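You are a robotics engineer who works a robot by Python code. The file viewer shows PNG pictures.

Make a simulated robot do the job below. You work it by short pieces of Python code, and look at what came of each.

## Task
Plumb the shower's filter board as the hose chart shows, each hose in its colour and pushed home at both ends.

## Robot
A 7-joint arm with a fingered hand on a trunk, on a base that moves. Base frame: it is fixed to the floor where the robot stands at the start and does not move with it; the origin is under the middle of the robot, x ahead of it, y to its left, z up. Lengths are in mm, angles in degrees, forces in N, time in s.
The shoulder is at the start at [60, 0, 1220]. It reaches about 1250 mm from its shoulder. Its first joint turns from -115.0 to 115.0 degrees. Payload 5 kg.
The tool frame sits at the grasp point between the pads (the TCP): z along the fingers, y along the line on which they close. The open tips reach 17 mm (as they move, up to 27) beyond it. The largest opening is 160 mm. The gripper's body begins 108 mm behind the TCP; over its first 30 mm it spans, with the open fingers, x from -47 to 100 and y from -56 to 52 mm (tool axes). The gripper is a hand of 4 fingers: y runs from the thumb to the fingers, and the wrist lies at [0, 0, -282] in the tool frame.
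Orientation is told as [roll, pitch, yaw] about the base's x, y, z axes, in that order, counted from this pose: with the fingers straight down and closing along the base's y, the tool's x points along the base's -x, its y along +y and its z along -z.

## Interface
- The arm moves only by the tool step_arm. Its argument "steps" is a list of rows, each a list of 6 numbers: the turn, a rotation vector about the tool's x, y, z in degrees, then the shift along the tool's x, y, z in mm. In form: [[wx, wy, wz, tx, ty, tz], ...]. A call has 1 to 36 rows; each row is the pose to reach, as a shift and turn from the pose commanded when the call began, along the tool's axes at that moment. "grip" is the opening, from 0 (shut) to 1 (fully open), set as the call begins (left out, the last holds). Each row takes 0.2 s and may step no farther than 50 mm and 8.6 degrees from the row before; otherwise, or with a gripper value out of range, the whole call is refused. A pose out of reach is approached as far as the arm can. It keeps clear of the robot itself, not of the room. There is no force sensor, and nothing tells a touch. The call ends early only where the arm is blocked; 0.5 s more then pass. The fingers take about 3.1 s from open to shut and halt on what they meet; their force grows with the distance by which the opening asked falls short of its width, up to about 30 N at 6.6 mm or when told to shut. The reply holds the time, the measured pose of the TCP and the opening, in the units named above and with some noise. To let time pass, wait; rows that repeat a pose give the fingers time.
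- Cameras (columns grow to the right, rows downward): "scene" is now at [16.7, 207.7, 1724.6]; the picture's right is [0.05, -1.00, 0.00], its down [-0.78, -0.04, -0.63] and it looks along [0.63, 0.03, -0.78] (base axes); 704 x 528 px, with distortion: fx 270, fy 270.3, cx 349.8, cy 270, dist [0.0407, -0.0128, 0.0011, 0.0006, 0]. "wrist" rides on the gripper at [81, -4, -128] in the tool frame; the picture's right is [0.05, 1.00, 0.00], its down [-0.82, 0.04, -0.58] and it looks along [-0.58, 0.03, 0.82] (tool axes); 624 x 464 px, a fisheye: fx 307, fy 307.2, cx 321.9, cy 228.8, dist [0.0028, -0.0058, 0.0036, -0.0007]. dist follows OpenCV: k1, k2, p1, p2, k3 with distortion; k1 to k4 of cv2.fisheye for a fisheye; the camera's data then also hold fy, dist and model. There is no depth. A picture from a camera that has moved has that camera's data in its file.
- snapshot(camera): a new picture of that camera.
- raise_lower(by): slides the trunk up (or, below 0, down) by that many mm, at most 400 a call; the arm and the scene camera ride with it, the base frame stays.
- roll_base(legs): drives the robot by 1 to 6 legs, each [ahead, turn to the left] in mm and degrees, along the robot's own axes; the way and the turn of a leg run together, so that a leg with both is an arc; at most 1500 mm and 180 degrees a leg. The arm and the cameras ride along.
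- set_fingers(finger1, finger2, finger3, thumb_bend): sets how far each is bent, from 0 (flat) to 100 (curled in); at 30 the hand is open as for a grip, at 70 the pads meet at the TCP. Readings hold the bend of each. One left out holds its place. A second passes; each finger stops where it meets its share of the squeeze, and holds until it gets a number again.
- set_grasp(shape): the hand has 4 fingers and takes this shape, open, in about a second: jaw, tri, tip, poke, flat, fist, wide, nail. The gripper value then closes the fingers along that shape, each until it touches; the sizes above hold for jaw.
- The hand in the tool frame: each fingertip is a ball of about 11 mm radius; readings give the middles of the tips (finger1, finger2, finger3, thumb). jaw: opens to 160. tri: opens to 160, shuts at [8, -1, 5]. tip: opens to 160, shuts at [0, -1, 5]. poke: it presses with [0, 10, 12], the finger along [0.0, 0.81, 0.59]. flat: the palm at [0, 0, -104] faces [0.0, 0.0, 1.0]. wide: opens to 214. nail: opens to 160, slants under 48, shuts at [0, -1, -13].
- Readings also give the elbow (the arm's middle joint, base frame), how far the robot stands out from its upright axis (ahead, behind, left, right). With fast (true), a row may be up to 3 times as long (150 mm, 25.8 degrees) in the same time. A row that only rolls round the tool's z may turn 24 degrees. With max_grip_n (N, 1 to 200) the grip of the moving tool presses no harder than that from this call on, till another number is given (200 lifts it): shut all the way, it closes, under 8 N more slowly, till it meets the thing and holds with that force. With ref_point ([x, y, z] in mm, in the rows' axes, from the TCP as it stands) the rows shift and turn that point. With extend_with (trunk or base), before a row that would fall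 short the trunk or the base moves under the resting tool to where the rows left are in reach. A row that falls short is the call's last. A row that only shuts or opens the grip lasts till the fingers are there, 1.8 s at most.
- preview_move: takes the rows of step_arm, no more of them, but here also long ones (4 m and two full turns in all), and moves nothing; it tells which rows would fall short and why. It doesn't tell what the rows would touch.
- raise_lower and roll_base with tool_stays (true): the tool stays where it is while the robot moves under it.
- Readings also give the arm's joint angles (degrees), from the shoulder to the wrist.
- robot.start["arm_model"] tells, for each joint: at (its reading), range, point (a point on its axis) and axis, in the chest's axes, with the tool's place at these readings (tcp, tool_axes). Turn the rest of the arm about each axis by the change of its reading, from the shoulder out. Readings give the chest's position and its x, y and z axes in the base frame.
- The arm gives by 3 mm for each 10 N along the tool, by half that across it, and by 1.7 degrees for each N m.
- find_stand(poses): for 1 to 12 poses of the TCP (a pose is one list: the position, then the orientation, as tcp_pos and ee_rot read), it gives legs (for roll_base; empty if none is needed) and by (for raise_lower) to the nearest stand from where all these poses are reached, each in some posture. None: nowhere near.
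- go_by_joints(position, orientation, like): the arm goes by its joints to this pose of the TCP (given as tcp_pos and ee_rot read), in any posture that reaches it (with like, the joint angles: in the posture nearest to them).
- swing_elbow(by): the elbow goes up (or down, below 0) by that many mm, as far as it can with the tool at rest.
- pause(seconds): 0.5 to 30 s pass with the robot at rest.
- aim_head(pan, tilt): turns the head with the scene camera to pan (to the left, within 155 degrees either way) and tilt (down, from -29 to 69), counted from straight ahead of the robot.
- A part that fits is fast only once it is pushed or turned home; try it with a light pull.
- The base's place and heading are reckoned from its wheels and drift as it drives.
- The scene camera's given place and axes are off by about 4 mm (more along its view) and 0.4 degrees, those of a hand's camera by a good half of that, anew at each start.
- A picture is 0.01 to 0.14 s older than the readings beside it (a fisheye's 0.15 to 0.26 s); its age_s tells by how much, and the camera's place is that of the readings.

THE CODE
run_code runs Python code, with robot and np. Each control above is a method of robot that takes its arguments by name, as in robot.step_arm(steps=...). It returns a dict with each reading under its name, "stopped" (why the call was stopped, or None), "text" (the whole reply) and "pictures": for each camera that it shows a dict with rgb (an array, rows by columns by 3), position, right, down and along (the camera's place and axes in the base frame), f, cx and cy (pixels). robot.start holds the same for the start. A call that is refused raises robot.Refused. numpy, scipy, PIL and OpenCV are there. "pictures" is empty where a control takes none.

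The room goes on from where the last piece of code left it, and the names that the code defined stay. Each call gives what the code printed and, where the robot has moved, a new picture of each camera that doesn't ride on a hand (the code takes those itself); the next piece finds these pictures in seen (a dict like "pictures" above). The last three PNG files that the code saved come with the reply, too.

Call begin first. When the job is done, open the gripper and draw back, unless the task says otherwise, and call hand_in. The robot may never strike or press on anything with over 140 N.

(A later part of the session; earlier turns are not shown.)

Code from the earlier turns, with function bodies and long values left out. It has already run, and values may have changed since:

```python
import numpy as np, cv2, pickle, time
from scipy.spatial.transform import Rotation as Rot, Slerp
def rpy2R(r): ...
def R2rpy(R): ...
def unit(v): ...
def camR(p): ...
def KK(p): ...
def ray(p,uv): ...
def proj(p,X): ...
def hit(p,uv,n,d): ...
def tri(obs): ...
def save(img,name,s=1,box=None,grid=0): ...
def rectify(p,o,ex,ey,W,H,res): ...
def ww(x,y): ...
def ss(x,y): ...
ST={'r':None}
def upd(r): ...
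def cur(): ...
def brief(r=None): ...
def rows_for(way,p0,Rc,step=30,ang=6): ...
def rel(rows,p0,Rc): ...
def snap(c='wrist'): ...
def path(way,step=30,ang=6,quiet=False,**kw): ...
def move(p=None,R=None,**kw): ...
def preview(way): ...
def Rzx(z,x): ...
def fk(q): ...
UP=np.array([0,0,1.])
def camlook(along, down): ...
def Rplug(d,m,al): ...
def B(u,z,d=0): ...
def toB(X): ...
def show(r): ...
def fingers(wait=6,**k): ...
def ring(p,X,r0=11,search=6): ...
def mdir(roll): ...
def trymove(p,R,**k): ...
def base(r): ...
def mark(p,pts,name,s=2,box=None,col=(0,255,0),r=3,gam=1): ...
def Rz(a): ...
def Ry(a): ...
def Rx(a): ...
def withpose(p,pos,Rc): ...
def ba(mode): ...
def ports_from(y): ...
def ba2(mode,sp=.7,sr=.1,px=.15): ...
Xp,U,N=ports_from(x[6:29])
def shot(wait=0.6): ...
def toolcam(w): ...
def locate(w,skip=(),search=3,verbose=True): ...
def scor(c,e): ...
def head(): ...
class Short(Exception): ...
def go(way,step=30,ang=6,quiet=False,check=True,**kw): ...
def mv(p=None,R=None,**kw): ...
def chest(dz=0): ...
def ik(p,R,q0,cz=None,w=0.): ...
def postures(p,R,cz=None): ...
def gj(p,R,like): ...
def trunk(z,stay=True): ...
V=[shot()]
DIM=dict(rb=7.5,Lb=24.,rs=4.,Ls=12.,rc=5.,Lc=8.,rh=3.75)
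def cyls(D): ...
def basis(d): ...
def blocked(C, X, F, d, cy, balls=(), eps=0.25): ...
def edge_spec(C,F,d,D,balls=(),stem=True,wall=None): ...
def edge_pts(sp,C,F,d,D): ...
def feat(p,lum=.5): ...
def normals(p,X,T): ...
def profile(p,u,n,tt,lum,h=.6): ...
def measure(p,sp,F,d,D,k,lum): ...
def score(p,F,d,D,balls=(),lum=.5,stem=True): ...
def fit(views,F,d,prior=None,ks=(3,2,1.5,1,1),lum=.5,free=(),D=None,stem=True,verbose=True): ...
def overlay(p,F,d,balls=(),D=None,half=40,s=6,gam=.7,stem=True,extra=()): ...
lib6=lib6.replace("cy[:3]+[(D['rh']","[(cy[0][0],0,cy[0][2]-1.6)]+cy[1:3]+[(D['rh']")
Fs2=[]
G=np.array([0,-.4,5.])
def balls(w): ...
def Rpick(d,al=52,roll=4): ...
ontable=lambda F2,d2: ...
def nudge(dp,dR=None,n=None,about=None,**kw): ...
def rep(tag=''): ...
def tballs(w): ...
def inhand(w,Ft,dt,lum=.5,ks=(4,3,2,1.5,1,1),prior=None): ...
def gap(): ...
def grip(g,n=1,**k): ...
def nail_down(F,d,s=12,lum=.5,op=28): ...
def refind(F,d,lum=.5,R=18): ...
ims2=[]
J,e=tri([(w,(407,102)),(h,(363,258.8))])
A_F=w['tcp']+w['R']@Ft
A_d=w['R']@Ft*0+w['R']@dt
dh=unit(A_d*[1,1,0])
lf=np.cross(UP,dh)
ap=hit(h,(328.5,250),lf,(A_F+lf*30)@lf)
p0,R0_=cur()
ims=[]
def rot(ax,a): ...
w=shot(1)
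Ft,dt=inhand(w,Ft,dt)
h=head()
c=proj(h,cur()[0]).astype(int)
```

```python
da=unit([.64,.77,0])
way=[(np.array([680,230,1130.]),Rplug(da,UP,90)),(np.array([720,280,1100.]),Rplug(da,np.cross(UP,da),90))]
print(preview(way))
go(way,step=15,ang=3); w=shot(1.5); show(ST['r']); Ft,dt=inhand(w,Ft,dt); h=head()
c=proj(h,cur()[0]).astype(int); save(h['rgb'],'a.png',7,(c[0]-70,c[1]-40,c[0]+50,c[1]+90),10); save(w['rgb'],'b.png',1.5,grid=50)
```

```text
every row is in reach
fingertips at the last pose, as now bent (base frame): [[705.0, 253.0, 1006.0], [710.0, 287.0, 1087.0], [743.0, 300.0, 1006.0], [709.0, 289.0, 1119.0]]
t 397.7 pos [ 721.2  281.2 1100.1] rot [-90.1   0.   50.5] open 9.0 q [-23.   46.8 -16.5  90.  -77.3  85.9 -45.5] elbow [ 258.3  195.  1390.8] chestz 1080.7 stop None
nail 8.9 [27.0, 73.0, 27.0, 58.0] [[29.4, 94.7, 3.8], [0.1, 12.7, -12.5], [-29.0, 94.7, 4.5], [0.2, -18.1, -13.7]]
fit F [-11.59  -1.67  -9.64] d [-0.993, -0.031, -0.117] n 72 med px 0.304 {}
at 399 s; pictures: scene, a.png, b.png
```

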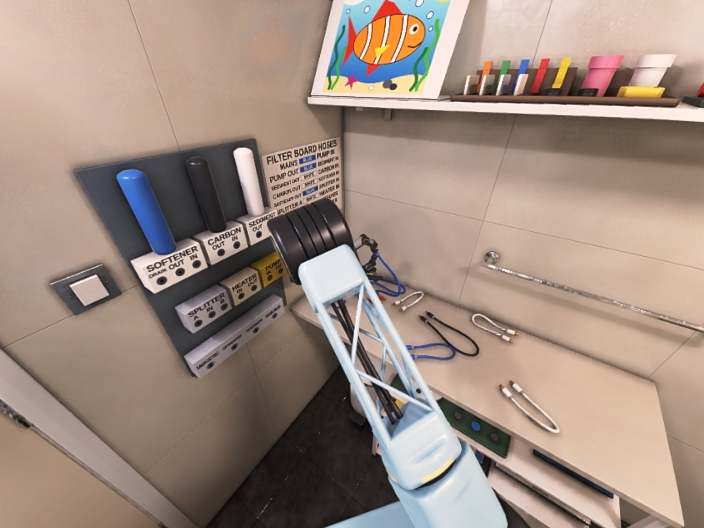

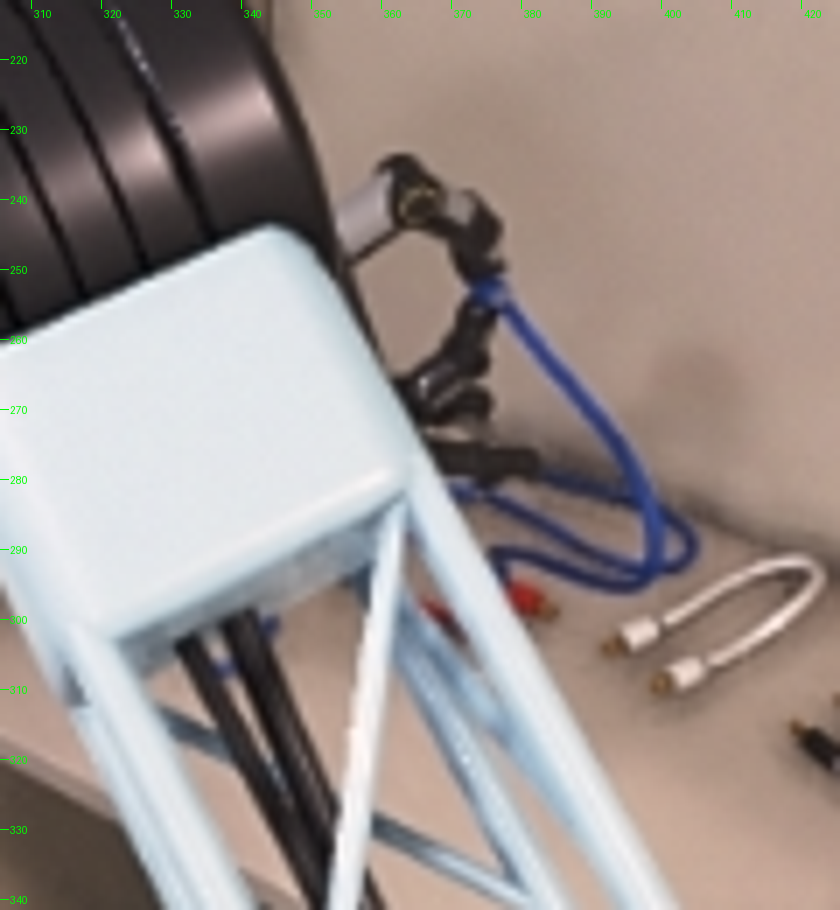

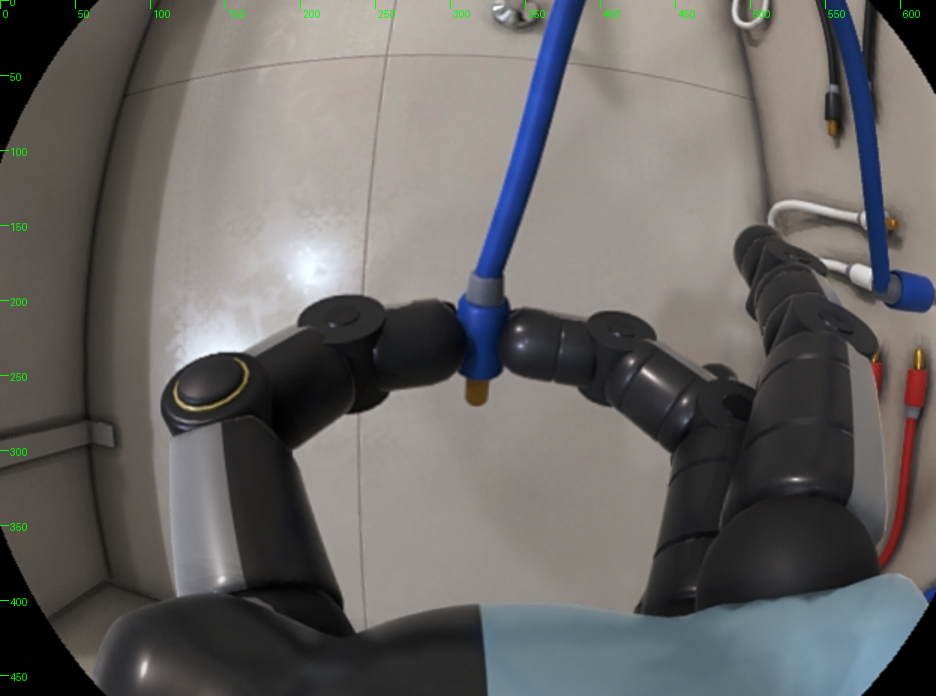

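```python
J,e=tri([(w,(587.5,193)),(h,(376.3,290.8))]); print('joint',J,e)
A_F=w['tcp']+w['R']@Ft; A_d=w['R']@dt; dh=unit(A_d*[1,1,0]); lf=np.cross(UP,dh)
print('A',A_d,'B joint rel (fwd,left,up)',(J-A_F)@dh,(J-A_F)@lf,(J-A_F)[2])
for uv in [(575,100),(563,5),(350,100),(380,3)]:
    X=hit(w,uv,lf,A_F@lf); print(uv,(X-A_F)@dh,(X-A_F)[2])
go([(np.array([680,230,1130.]),Rplug(da,UP,90))],step=15,ang=3); w=shot(1.5); Ft,dt=inhand(w,Ft,dt); save(w['rgb'],'b.png',1.5,grid=50)
```

```text
joint [699.06 263.25 942.21] [0.46 0.08]
A [0.54 0.84 0.03] B joint rel (fwd,left,up) -39.929022735411536 0.4681904902269145 -159.18491424885678
(575, 100) -89.55926348922091 -127.76108601133615
(563, 5) -137.09285606125388 -112.1176303623422
(350, 100) -68.27231224036812 -9.603634972217378
(380, 3) -110.60152301312245 -19.075011185725998
t 405.9 pos [ 679.3  229.5 1130.9] rot [-0.1 -0.3 50.2] open 8.4 q [  17.1   24.6    8.2   84.1   -3.6   71.3 -103.5] elbow [ 315.7  -38.  1516.2] chestz 1080.7 stop None
fit F [-12.14  -1.08  -8.46] d [-0.983, 0.016, -0.184] n 74 med px 0.314 {}
at 408 s; pictures: scene, b.png
```

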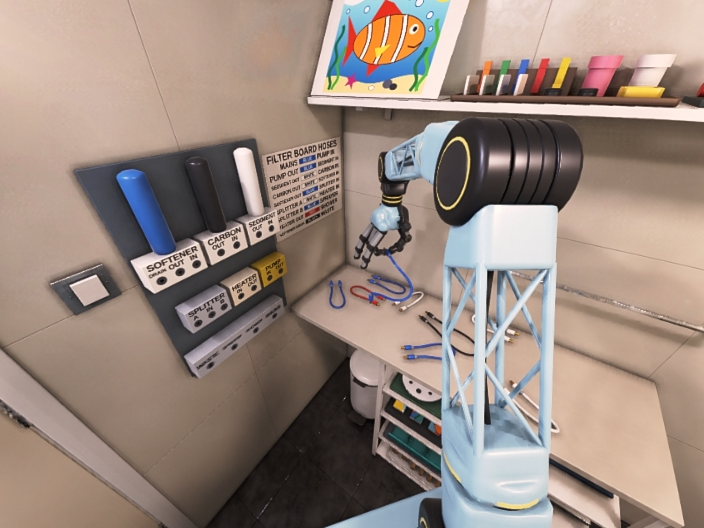

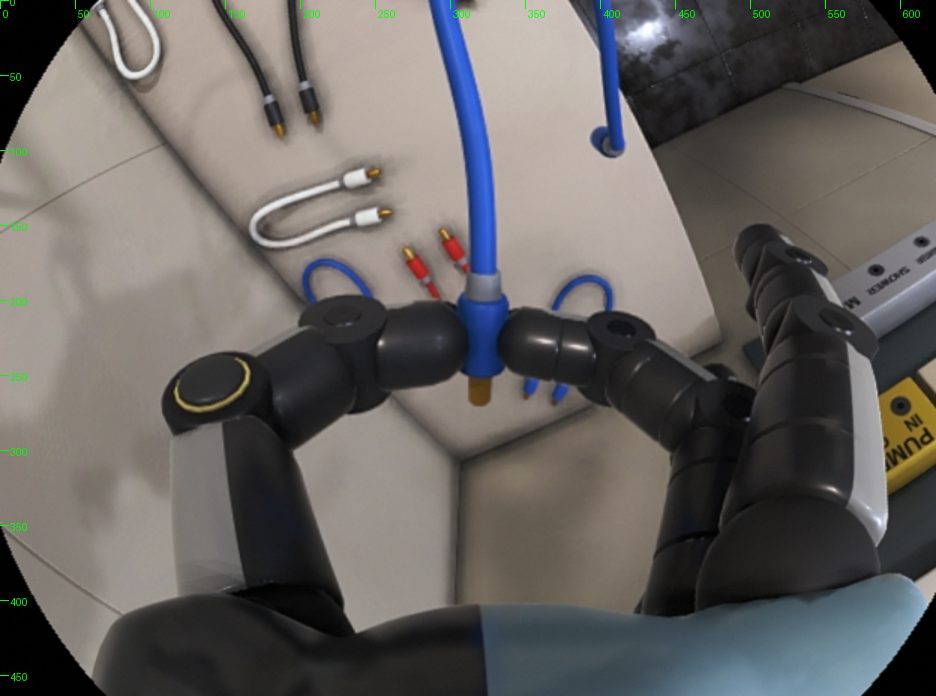

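```python
mv([715,318,990],step=25,quiet=True); mv([715,318,880],step=12,quiet=True); show(ST['r'])
mv([715,318,806],step=10); show(ST['r'])
grip(28/160,3,max_grip_n=200); upd(robot.pause(seconds=.6))
mv([715,318,900],step=20); w=shot(); save(w['rgb'],'a.png',2,grid=50)
```

```text
nail 8.3 [27.0, 73.0, 27.0, 58.0] [[29.4, 94.7, 3.8], [0.3, 13.2, -12.0], [-29.0, 94.7, 4.5], [-0.4, -16.0, -14.8]]
t 415.5 pos [716.2 318.  809.1] rot [ 1.3 -0.1 50.1] open 8.3 q [ 13.1  50.4   8.6  82.   -7.2  48.3 -97.8] elbow [ 445.3   66.1 1364.3] chestz 1081.0 stop None
nail 8.3 [26.0, 73.0, 26.0, 58.0] [[29.9, 96.7, 3.9], [0.3, 13.2, -12.0], [-30.0, 96.2, 3.2], [-0.4, -16.0, -14.8]]
t 419.9 pos [717.2 317.5 901.5] rot [ 0.  -0.2 50. ] open 28.5 q [ 12.9  44.1   8.9  81.1  -7.5  55.2 -97.1] elbow [ 416.    49.4 1409.7] chestz 1080.5 stop None
at 421 s; pictures: scene, a.png
```

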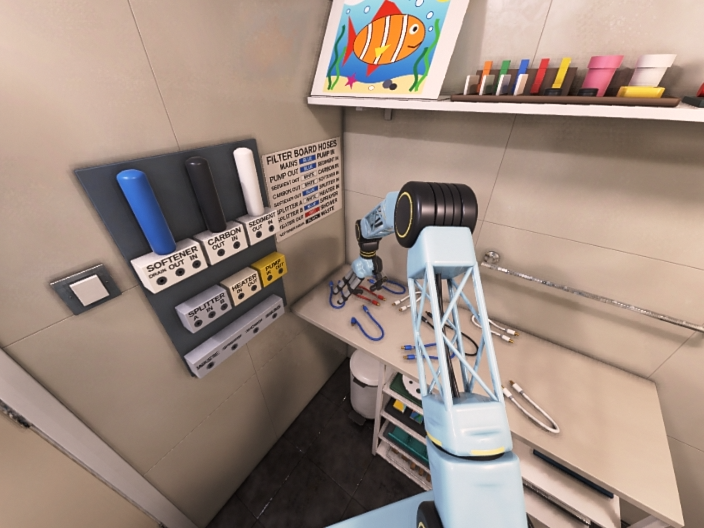

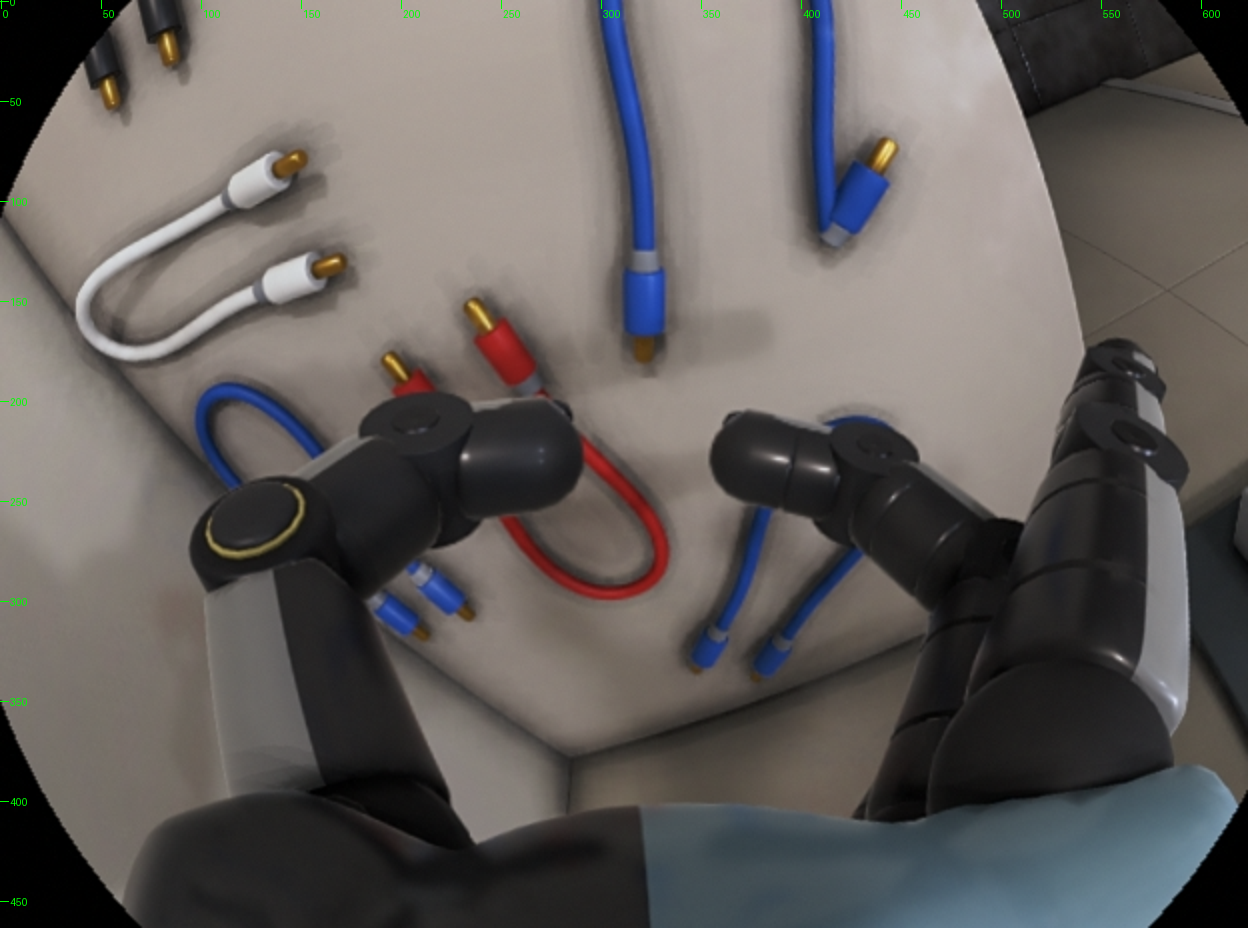

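```python
E=np.array([hit(w,uv,UP,800.3) for uv in [(488,2),(510,50),(528,110),(541,170)]]); print(toB(E))
F,d,_=fit([(w,())],hit(w,(322,164),UP,808),da,prior=ontable,ks=(6,4,3,2,1,1))
def nail_pick(F,d,lum=.5,s=12):
    F,d,w=nail_down(F,d,s=s,lum=lum)
    grip(0,max_grip_n=5); upd(robot.pause(seconds=.5))
    nudge([0,0,6]); grip(0,2,max_grip_n=18); nudge([0,0,10],n=2); w=shot(); show(ST['r'])
    if gap()<27: raise Short('lost')
    return inhand(w,np.array([-s,-1.5,-10.3]),np.array([-1.,0,-.05]),lum=lum)
Ft,dt=nail_pick(F,d)
az=np.radians(125); dl=np.array([np.cos(az),np.sin(az),0])
mv([700,320,990],step=15,quiet=True)
go([(B(506+14,985,200),Rplug(dl,UP,90))],step=15,ang=3); w=shot(1); show(ST['r']); Ft,dt=inhand(w,Ft,dt)
h=head(); c=proj(h,cur()[0]).astype(int); save(h['rgb'],'a.png',7,(c[0]-50,c[1]-30,c[0]+70,c[1]+80),10); save(w['rgb'],'b.png',1.5,grid=50)
```

```text
[[518.72 800.3  265.28]
 [517.01 800.3  223.15]
 [518.17 800.3  167.82]
 [518.61 800.3  102.65]]
fit F [725.53 328.17 808.  ] d [0.608, 0.794, 0.009] n 104 med px 0.161 {}
fit F [725.92 328.63 808.92] d [0.609, 0.793, 0.016] n 102 med px 0.191 {}
 pinch [718.38 319.56 793.59] f2 [698.93 335.16 810.05] th [739.18 303.35 812.03] f1 813.4 [1.0, 68.0, 2.0, 53.0]
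nail 8.9 [22.0, 73.0, 14.0, 58.0] [[29.4, 99.5, 2.7], [-0.6, 14.5, -12.6], [-30.5, 108.2, -2.4], [-0.6, -19.1, -13.4]]
fit F [-11.07  -1.69 -10.51] d [-0.999, -0.004, -0.051] n 76 med px 0.243 {}
t 439.7 pos [551.4 356.9 987.5] rot [  0.1  -0.1 124.7] open 8.3 q [  16.1   31.8   27.3   95.2  -16.5   57.  -152.7] elbow [ 350.5    0.4 1484.1] chestz 1081.2 stop None
nail 8.3 [26.0, 73.0, 14.0, 58.0] [[29.8, 95.0, 3.8], [-0.2, 13.5, -12.5], [-30.5, 108.2, -2.4], [-0.6, -19.1, -13.4]]
fit F [-10.6   -1.62 -11.25] d [-0.996, -0.001, -0.09] n 76 med px 0.241 {}
at 441 s; pictures: scene, a.png, b.png
```

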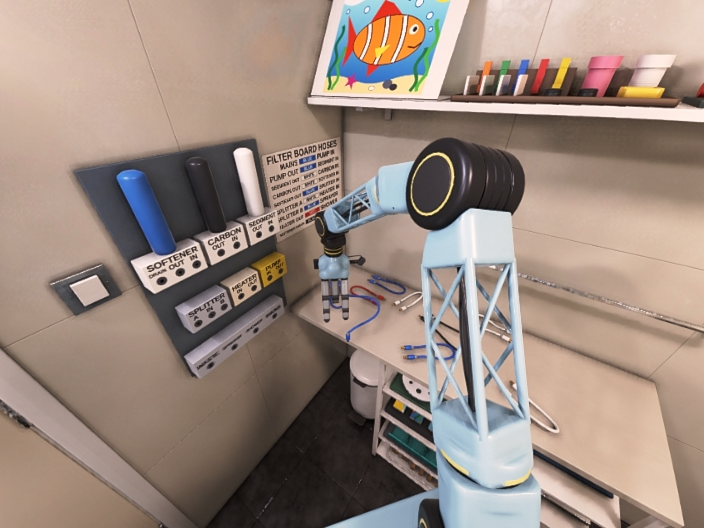

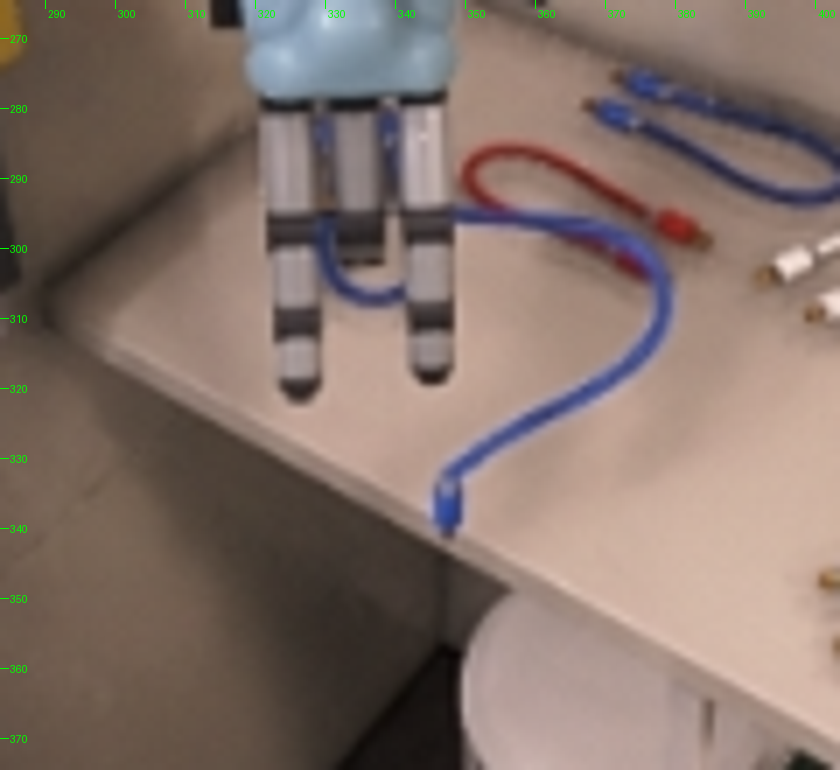

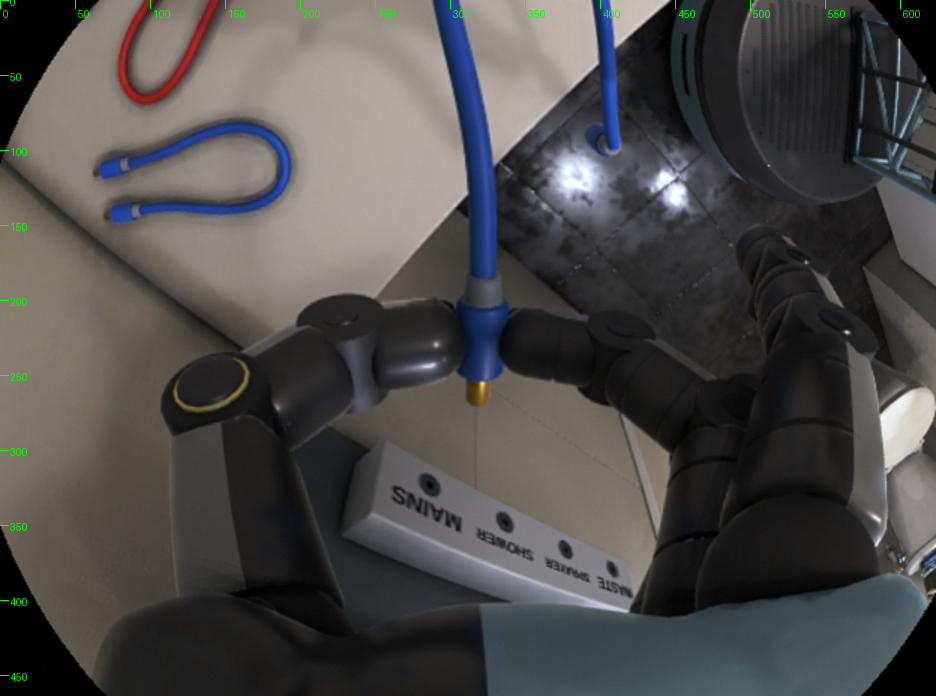

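```python
UE=518.
J,e=tri([(w,(406,101)),(h,(347.4,332.5))]); print(toB(J),e,toB(w['tcp']))
du=UE-22-toB(J)[0]; print(du)
p0=cur()[0]+U*du
mv(p0,quiet=True); upd(robot.pause(seconds=.8))
p1=p0.copy(); p1[2]=900; mv(p1,step=10,quiet=True)
p2=p1+U*6; p2[2]=803; mv(p2,step=8)
w=shot(); show(ST['r']); print(toB(w['tcp']))
h=head(); c=proj(h,cur()[0]).astype(int); save(h['rgb'],'a.png',7,(c[0]-50,c[1]-50,c[0]+70,c[1]+50),10); save(w['rgb'],'b.png',1.5,grid=50)
```

```text
[493.12 869.17 271.44] [1.93 0.45] [520.61 987.52 199.88]
2.8777255326983777
t 448.5 pos [561.5 355.1 802.5] rot [  0.1  -0.3 124.7] open 8.4 q [  13.2   45.2   22.4   98.4  -23.9   41.3 -148. ] elbow [ 415.8   56.4 1405.5] chestz 1081.2 stop None
nail 8.4 [26.0, 73.0, 14.0, 58.0] [[29.8, 95.0, 3.8], [-0.2, 13.5, -12.5], [-30.5, 108.2, -2.4], [-0.6, -19.1, -13.4]]
[532.21 803.06 201.32]
at 449 s; pictures: scene, a.png, b.png
```

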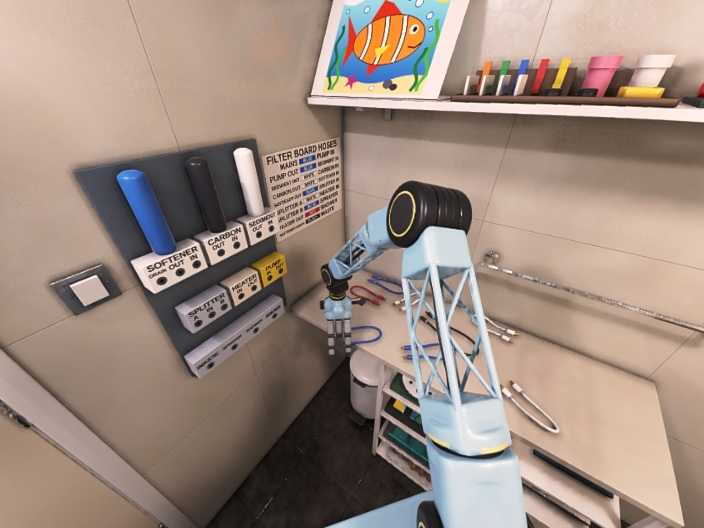

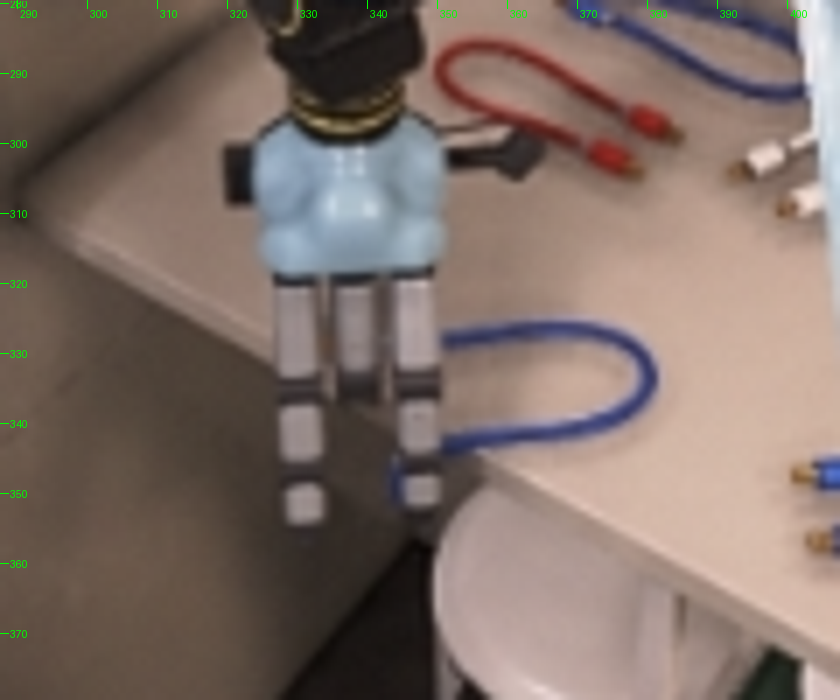

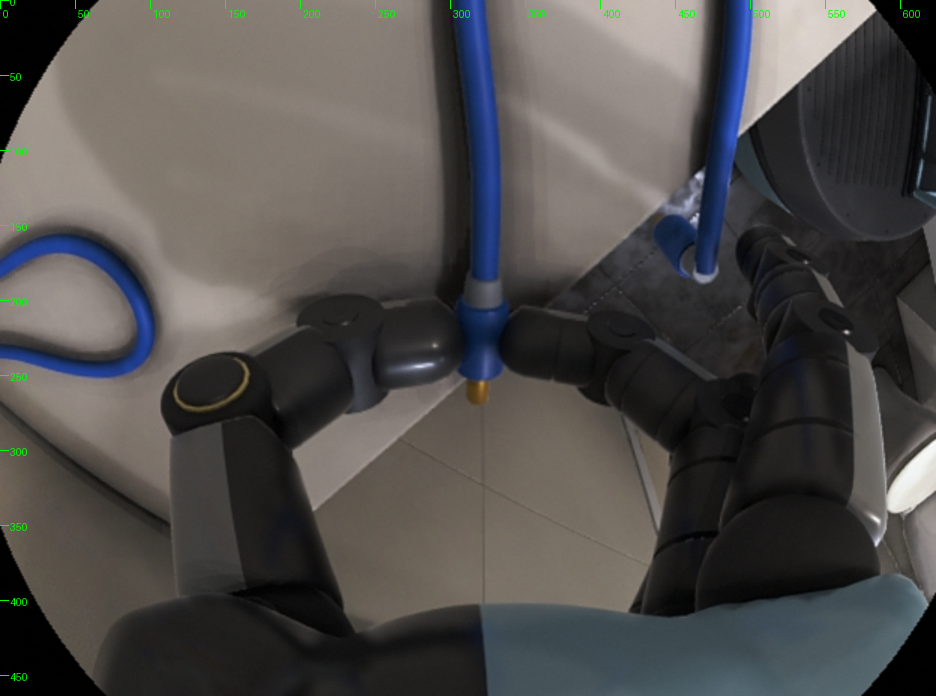

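```python
print(toB(hit(w,(470,180),UP,800)))
nudge(U*14,n=4); w=shot(); save(w['rgb'],'b.png',1.5,grid=50)
nudge([0,0,-3]); grip(22/160,3,max_grip_n=200); w2=shot(1.5); save(w2['rgb'],'c.png',1.5,grid=50); show(ST['r'])
```

```text
[489.4 800.  265.1]
nail 23.2 [2.0, 70.0, 3.0, 55.0] [[30.2, 121.9, -14.0], [0.1, 22.2, -11.6], [-29.3, 122.3, -12.4], [0.2, -23.8, -14.1]]
at 455 s; pictures: scene, b.png, c.png
```

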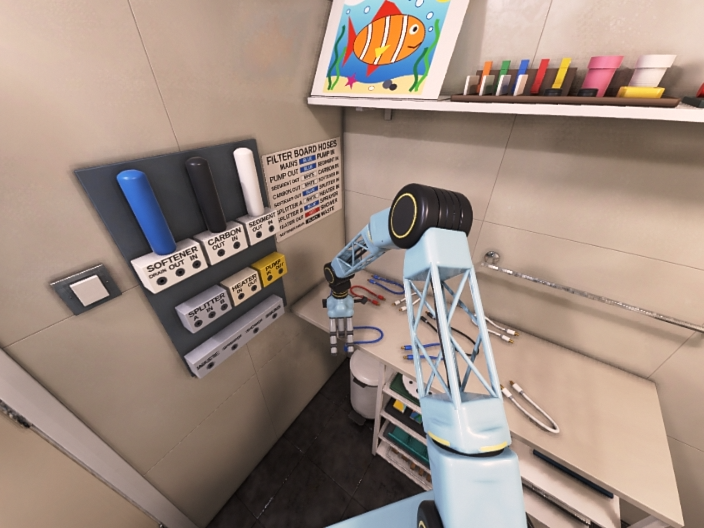

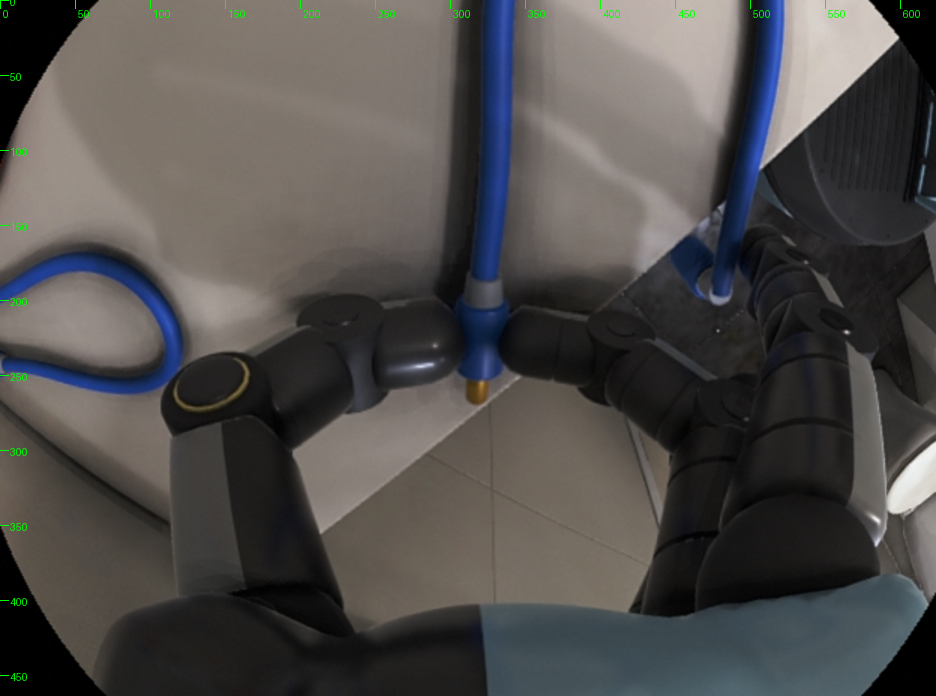

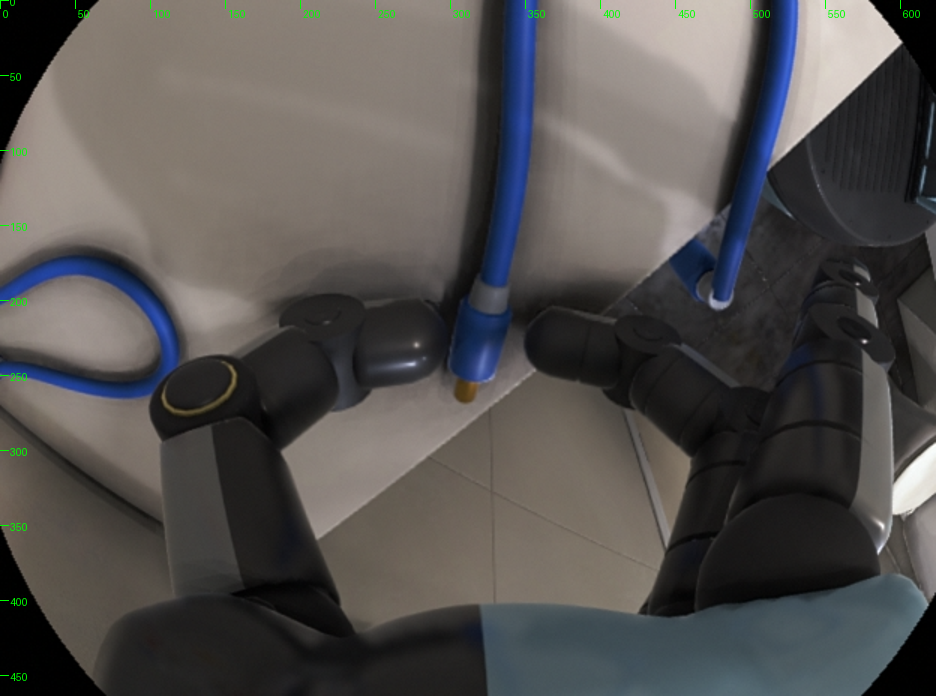

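```python
Jw=hit(w2,(479,199),UP,799); print(toB(Jw))
nudge([0,0,120],n=6)
r=fingers(wait=12,finger1=0,finger2=55,finger3=100,thumb_bend=55); show(r)
def azv(a): a=np.radians(a); return np.array([np.cos(a),np.sin(a),0])
for az in (-5,15):
    Rg=Rplug(-UP,-azv(az),50)
    print(az,'grasp'); print(np.array([q for q in postures(Jw-UP*17,Rg,950) if abs(q[2])<35]))
Rg=Rplug(azv(15),UP,50)
print('rolled'); print(np.array([q for q in postures(Jw+UP*120,Rg,950) if abs(q[2])<35]))
```

```text
[491.6  799.   261.91]
fingers 158.4 [0.0, 55.0, 100.0, 55.0] [[29.5, 126.9, -17.1], [0.5, 41.1, 5.7], [-29.5, -25.1, -52.9], [-0.1, -43.7, 4.6]]
-5 grasp
[[ -30.52   30.03  -10.14  125.41   96.94  -42.35   56.06]
 [ -38.84   31.17  -19.98  125.4   -80.2    37.69 -125.03]
 [ -13.42   30.      9.84  125.42   92.28  -51.45   57.06]
 [ -21.13   29.64    0.8   125.4   -85.74   47.32 -123.27]
 [   4.71   33.63   31.45  125.42   87.53  -62.35   57.03]
 [  -2.57   31.62   22.63  125.4   -90.5    57.62 -122.85]]
15 grasp
[[ -32.13   26.62  -16.65  134.34 -117.21   32.38 -108.5 ]
 [ -15.43   25.68    2.18  134.34 -115.03   39.48 -114.42]
 [ -22.39   25.77   -5.63  134.37   64.26  -36.58   67.85]
 [   2.82   27.5    22.84  134.35 -114.09   47.59 -119.79]
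 [   1.27   27.22   21.09  134.37   65.87  -46.86   60.69]]
rolled
[[ -36.69   10.39  -24.41  126.29  -60.1    25.91    5.2 ]
 [ -13.82    9.54    0.51  126.29  -65.64   29.73    9.4 ]
 [   1.55    9.95   17.25  126.3   111.35  -32.33 -168.46]
 [   9.88   10.53   26.36  126.29  -70.29   33.91   12.6 ]]
at 465 s; pictures: scene
```

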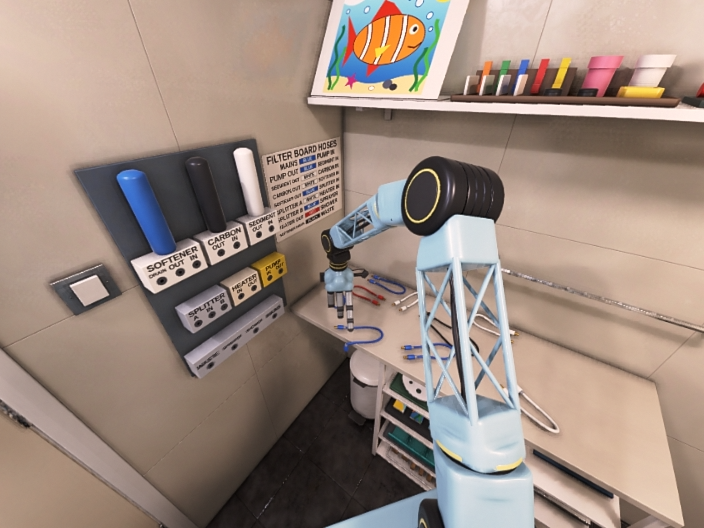

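```python
hh=azv(0); Rg=Rplug(-UP,-hh,50)
gj(B(470,960,270),rpy2R([0,0,60]),[5,20,5,110,0,50,-100])
trunk(960)
pre=Jw-UP*17-hh*40+UP*50
gj(pre+UP*70,Rg,[-15,25,5,125,-85,50,-122])
mv(pre); v1=shot()
mv(Jw-UP*12-hh*45); v2=shot()
Fh=Jw-UP*32
save(np.hstack([overlay(v,Fh,-UP,half=60,s=5) for v in (v1,v2)]),'a.png'); save(v2['rgb'],'b.png',1.5,grid=50)
```

```text
t 467.3 pos [495.2 292.1 960.1] rot [ 0.1  0.2 60. ] open 158.4 q [  2.3  23.1   7.3 110.   -3.8  47.3 -97.7] elbow [ 268.2    2.8 1523.4] chestz 1081.1 stop None
t 469.7 pos [495.7 292.8 961.9] rot [ 0.  0. 60.] open 158.4 q [  2.6  15.8   7.5 103.3  -2.3  61.  -99. ] elbow [ 229.8  -35.3 1430.7] chestz 959.9 stop None
t 473.2 pos [475.6 299.3 902.1] rot [   0.2   50.1 -179.8] open 158.4 q [ -14.5   16.3   12.4  127.7  -78.3   51.5 -137.8] elbow [ 181.4   -0.6 1429.5] chestz 960.0 stop None
t 474.2 pos [477.1 297.5 831.8] rot [   0.    50.3 -179.9] open 158.4 q [ -15.9   23.4   11.   129.6  -86.4   50.8 -126.2] elbow [ 205.9   51.6 1401.5] chestz 960.0 stop None
t 475.6 pos [472.1 299.9 786.8] rot [   0.1   50.1 -180. ] open 158.4 q [ -17.2   28.7   10.3  130.   -90.9   51.3 -118.9] elbow [ 222.1   85.3 1376.8] chestz 960.0 stop None
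at 476 s; pictures: scene, a.png, b.png
```

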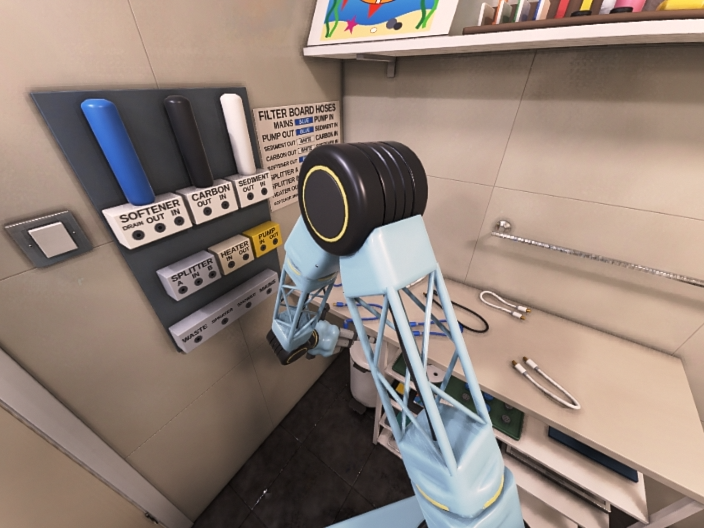

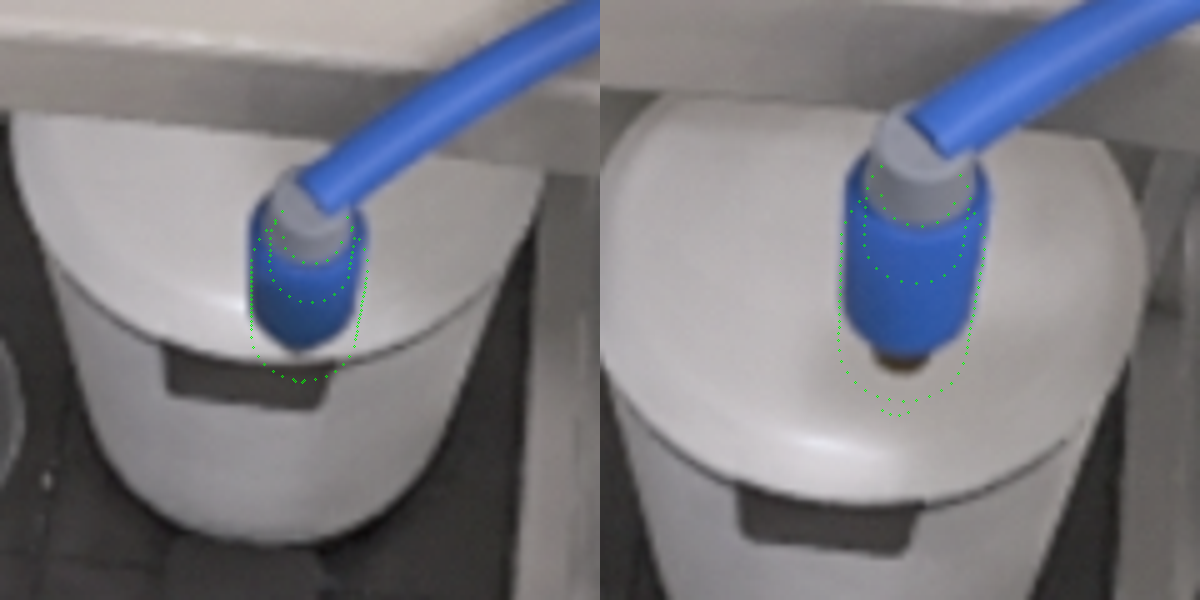

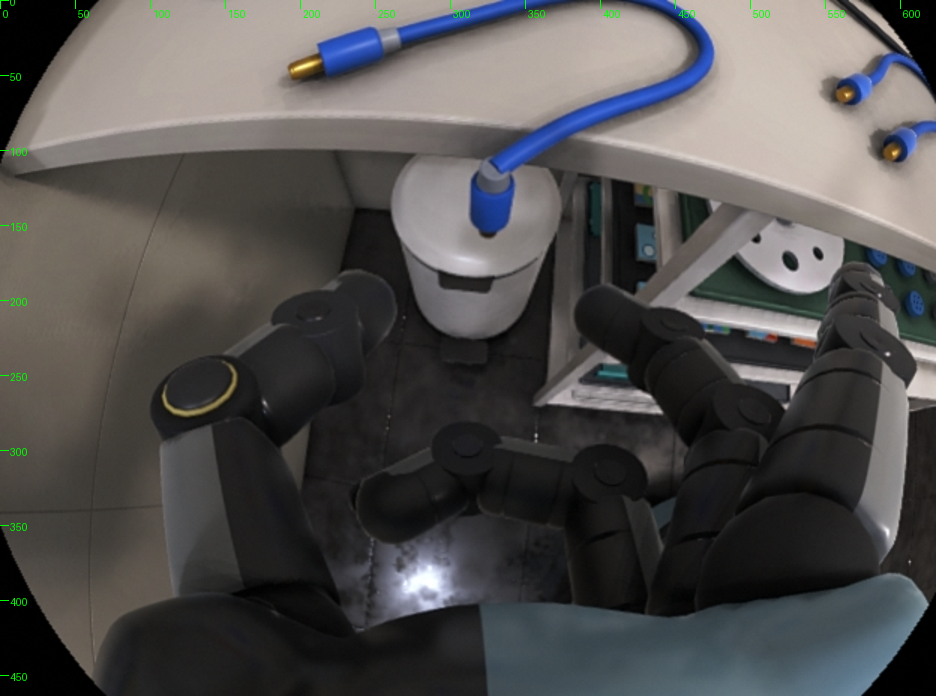

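```python
lib6=lib6.replace("    tip=(sp[:,0]==0)","    r=np.where(sp[:,0]==2,D['rc2']+(D['rc']-D['rc2'])*sp[:,1],r); r=np.where((sp[:,0]==1)&rim,r-D['bev'],r)\n    tip=(sp[:,0]==0)")
lib6=lib6.replace("(D['rc'],-D['Lb']-D['Lc'],-D['Lb'])","(D['rc2'],-D['Lb']-D['Lc'],-D['Lb'])").replace("        if i==0 and not stem: continue\n","        if (i==0 and not stem) or (i==3 and SWIVEL[0]): continue\n")
lib6=lib6.replace("+[(D['rh'],cy[3][1]-10,cy[3][2])]","+([] if SWIVEL[0] else [(D['rh'],cy[3][1]-10,cy[3][2])])")
lib6=lib6.replace("DIM=dict(rb=7.5,Lb=24.,rs=4.,Ls=12.,rc=5.,Lc=8.,rh=3.75)","SWIVEL=[False]\nDIM=dict(rb=7.7,Lb=23.2,rs=3.5,Ls=14.,rc=5.7,rc2=4.8,Lc=8.7,rh=3.75,ch=.8,bev=.2)")
lib6+=r'''
def search(views,F,ds,offs,lum=.5,h=1.5,top=1):
    best=[]; offs=np.array(offs,float)
    for d in ds:
        sc=np.zeros(len(offs))
        for p,bl in views:
            sp=edge_spec(p['position'],F,d,DIM,bl); X,T=edge_pts(sp,p['position'],F,d,DIM)
            X,T=X[::2],T[::2]; n=normals(p,X,T)[1]
            u=proj(p,(X[None]+offs[:,None]).reshape(-1,3))
            g=profile(p,u,np.tile(n,(len(offs),1)),np.array([0.]),lum,h).reshape(len(offs),-1)
            sc+=np.sqrt(g).mean(1)
        i=np.argmax(sc); best.append((sc[i]/len(views),F+offs[i],d))
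    best.sort(key=lambda a:-a[0])
    return best[0] if top==1 else best[:top]
def grid(axes,Rs,st):
    g=np.stack(np.meshgrid(*[np.arange(-r,r+.01,s) for r,s in zip(Rs,st)]),-1).reshape(-1,len(axes))
    return g@np.array(axes,float)
'''
open('lib6.py','w').write(lib6); exec(lib6)
for F_,d_,_ in Fs2: fit([(v,()) for v in V[1:]],F_,d_,ks=(2,1.5,1,1),free=['rb','Lb','Ls','rc','rc2','Lc','bev'])
SWIVEL[0]=True
vs=[(v,()) for v in (v1,v2)]
b=search(vs,Fh,[-UP],grid(np.eye(3),[12,8,12],[1,1,1.5])); print(b)
F,d,D=fit(vs,b[1],-UP,ks=(2,1.5,1,1)); print(toB(F))
fit(vs,F,d,ks=(2,1.5,1,1),prior=lambda F,d:d[:2]*1000,free=['rb','Lb','rc','rc2','Lc','bev'])
save(np.hstack([overlay(v,F,d,half=40,s=7) for v in (v1,v2)]),'a.png')
```

```text
fit F [685.84 303.96 835.77] d [0.537, -0.724, -0.434] n 82 med px 0.149 {'rb': np.float64(6.76), 'Lb': np.float64(-21.65), 'Ls': np.float64(61.28), 'rc': np.float64(5.93), 'rc2': np.float64(3.94), 'Lc': np.float64(8.13), 'bev': np.float64(0.41)}
fit F [680.3  243.8  808.85] d [0.61, -0.792, 0.014] n 166 med px 0.138 {'rb': np.float64(7.77), 'Lb': np.float64(25.97), 'Ls': np.float64(11.44), 'rc': np.float64(5.92), 'rc2': np.float64(4.14), 'Lc': np.float64(8.12), 'bev': np.float64(0.51)}
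(np.float64(7.260375499725342), array([520.  , 298.16, 773.  ]), array([-0., -0., -1.]))
fit F [519.1  298.32 774.82] d [0.001, -0.002, -1.0] n 172 med px 0.379 {}
[493.68 774.82 261.59]
fit F [517.61 298.27 777.33] d [0.0, 0.0, -1.0] n 168 med px 0.304 {'rb': np.float64(7.39), 'Lb': np.float64(22.37), 'rc': np.float64(7.42), 'rc2': np.float64(6.33), 'Lc': np.float64(6.05), 'bev': np.float64(0.04)}
at 476 s; pictures: a.png
```

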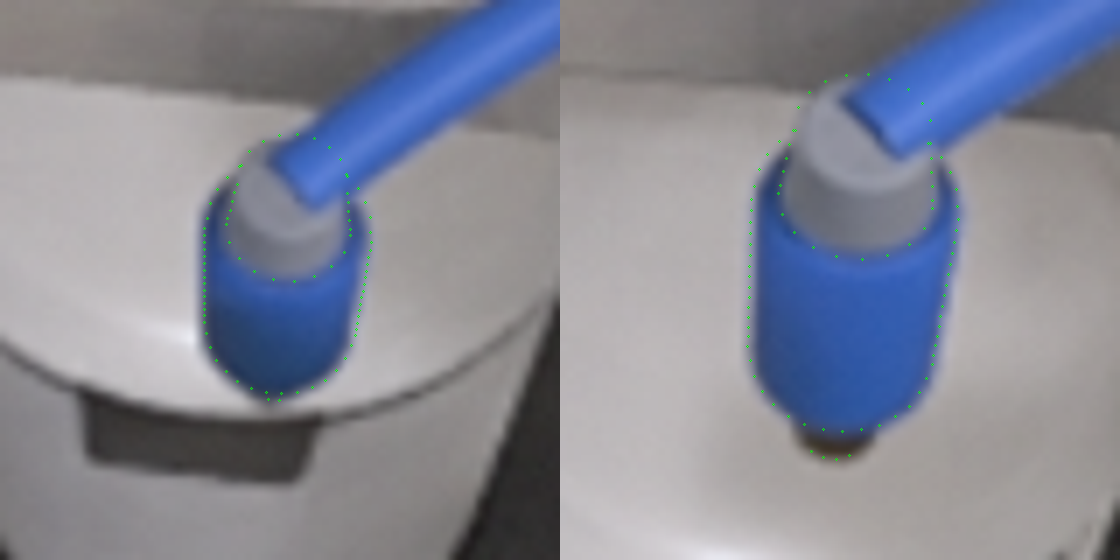

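```python
fingers(finger2=61,thumb_bend=61)
def pinchpt(w): return w['tcp']+w['R']@G
S=15
w=shot(); nudge(F-S*d-pinchpt(w),n=6)
for it in range(2):
    w=shot(1)
    F,d,_=fit([(w,balls(w))],F,-UP,prior=lambda F2,d2:np.r_[d2[:2]*200,(F2[2]-774.8)/1.0],ks=(3,2,1,1))
    e=F-S*d-pinchpt(w); print('err',e,'in tool',w['R'].T@e)
    if it==0 and np.linalg.norm(e)>.5: nudge(e)
save(overlay(w,F,d,balls(w),half=60,s=7,extra=[pinchpt(w)]+[b[0] for b in balls(w)]),'a.png'); show(ST['r'])
```

```text
fit F [519.02 297.38 773.93] d [-0.001, 0.0, -1.0] n 85 med px 0.107 {}
err [-0.4   1.02 -0.35] in tool [-0.52 -1.02 -0.09]
fit F [519.54 298.11 773.71] d [-0.004, 0.002, -1.0] n 85 med px 0.162 {}
err [-0.02 -0.74 -0.17] in tool [-0.15  0.74  0.1 ]
fingers 146.7 [0.0, 61.0, 100.0, 61.0] [[29.5, 126.9, -17.1], [0.5, 27.8, 5.7], [-29.5, -25.1, -52.9], [0.5, -30.2, 4.4]]
at 482 s; pictures: scene, a.png
```

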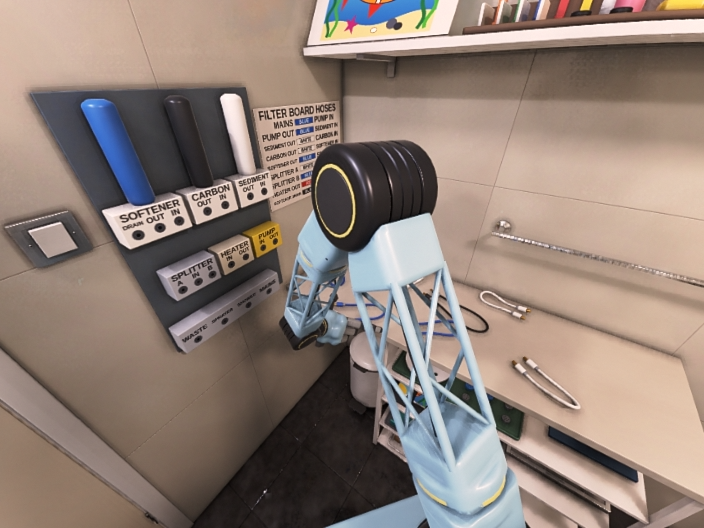

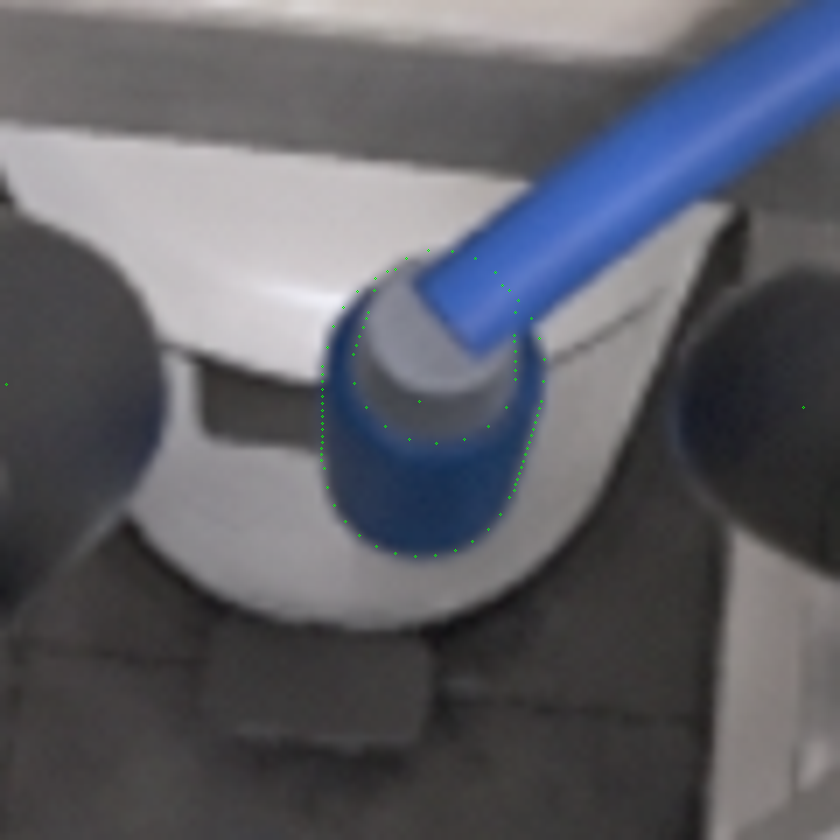

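```python
Ft=w['R'].T@(F-w['tcp']); dt=w['R'].T@d
r=fingers(finger2=73,thumb_bend=73); show(r); print(gap())
def holdprior(w,S=15,sd=1.5):
    t=w['tips']; c=(t[1]*13+t[3]*11)/24
    return lambda F,d: np.r_[((c-F)@d+S)/sd]
def held(w,Ft,dt,lum=.5,S=15,ks=(4,3,2,1.5,1,1),sd=1.5):
    Ft,dt=inhand(w,Ft,dt,lum,ks,holdprior(w,S,sd)); t=w['tips']; c=(t[1]*13+t[3]*11)/24
    s=(c-Ft)@dt; off=Ft+s*dt-c
    print('   alpha %.1f yaw %.1f s %.1f off'%(np.degrees(np.arctan2(-dt[0],dt[2])),np.degrees(np.arcsin(dt[1])),s),off,'gap %.1f'%gap(),'tip',Ft+14*dt)
    return Ft,dt
w=shot(); Ft,dt=held(w,Ft,dt)
save(overlay(toolcam(w),Ft,dt,tballs(w),half=60,s=7),'a.png')
```

```text
fingers 118.4 [0.0, 59.0, 100.0, 72.0] [[29.5, 126.9, -17.1], [-0.2, 30.3, 9.8], [-29.5, -25.1, -52.9], [0.0, -1.9, 1.2]]
33.32926641856973
fit F [  7.43 -19.61 -41.65] d [-0.826, -0.563, -0.035] n 99 med px 0.062 {}
   alpha 92.4 yaw -34.3 s -15.2 off [ 20.1  -26.59 -46.98] gap 33.3 tip [ -4.14 -27.49 -42.14]
at 485 s; pictures: scene, a.png
```

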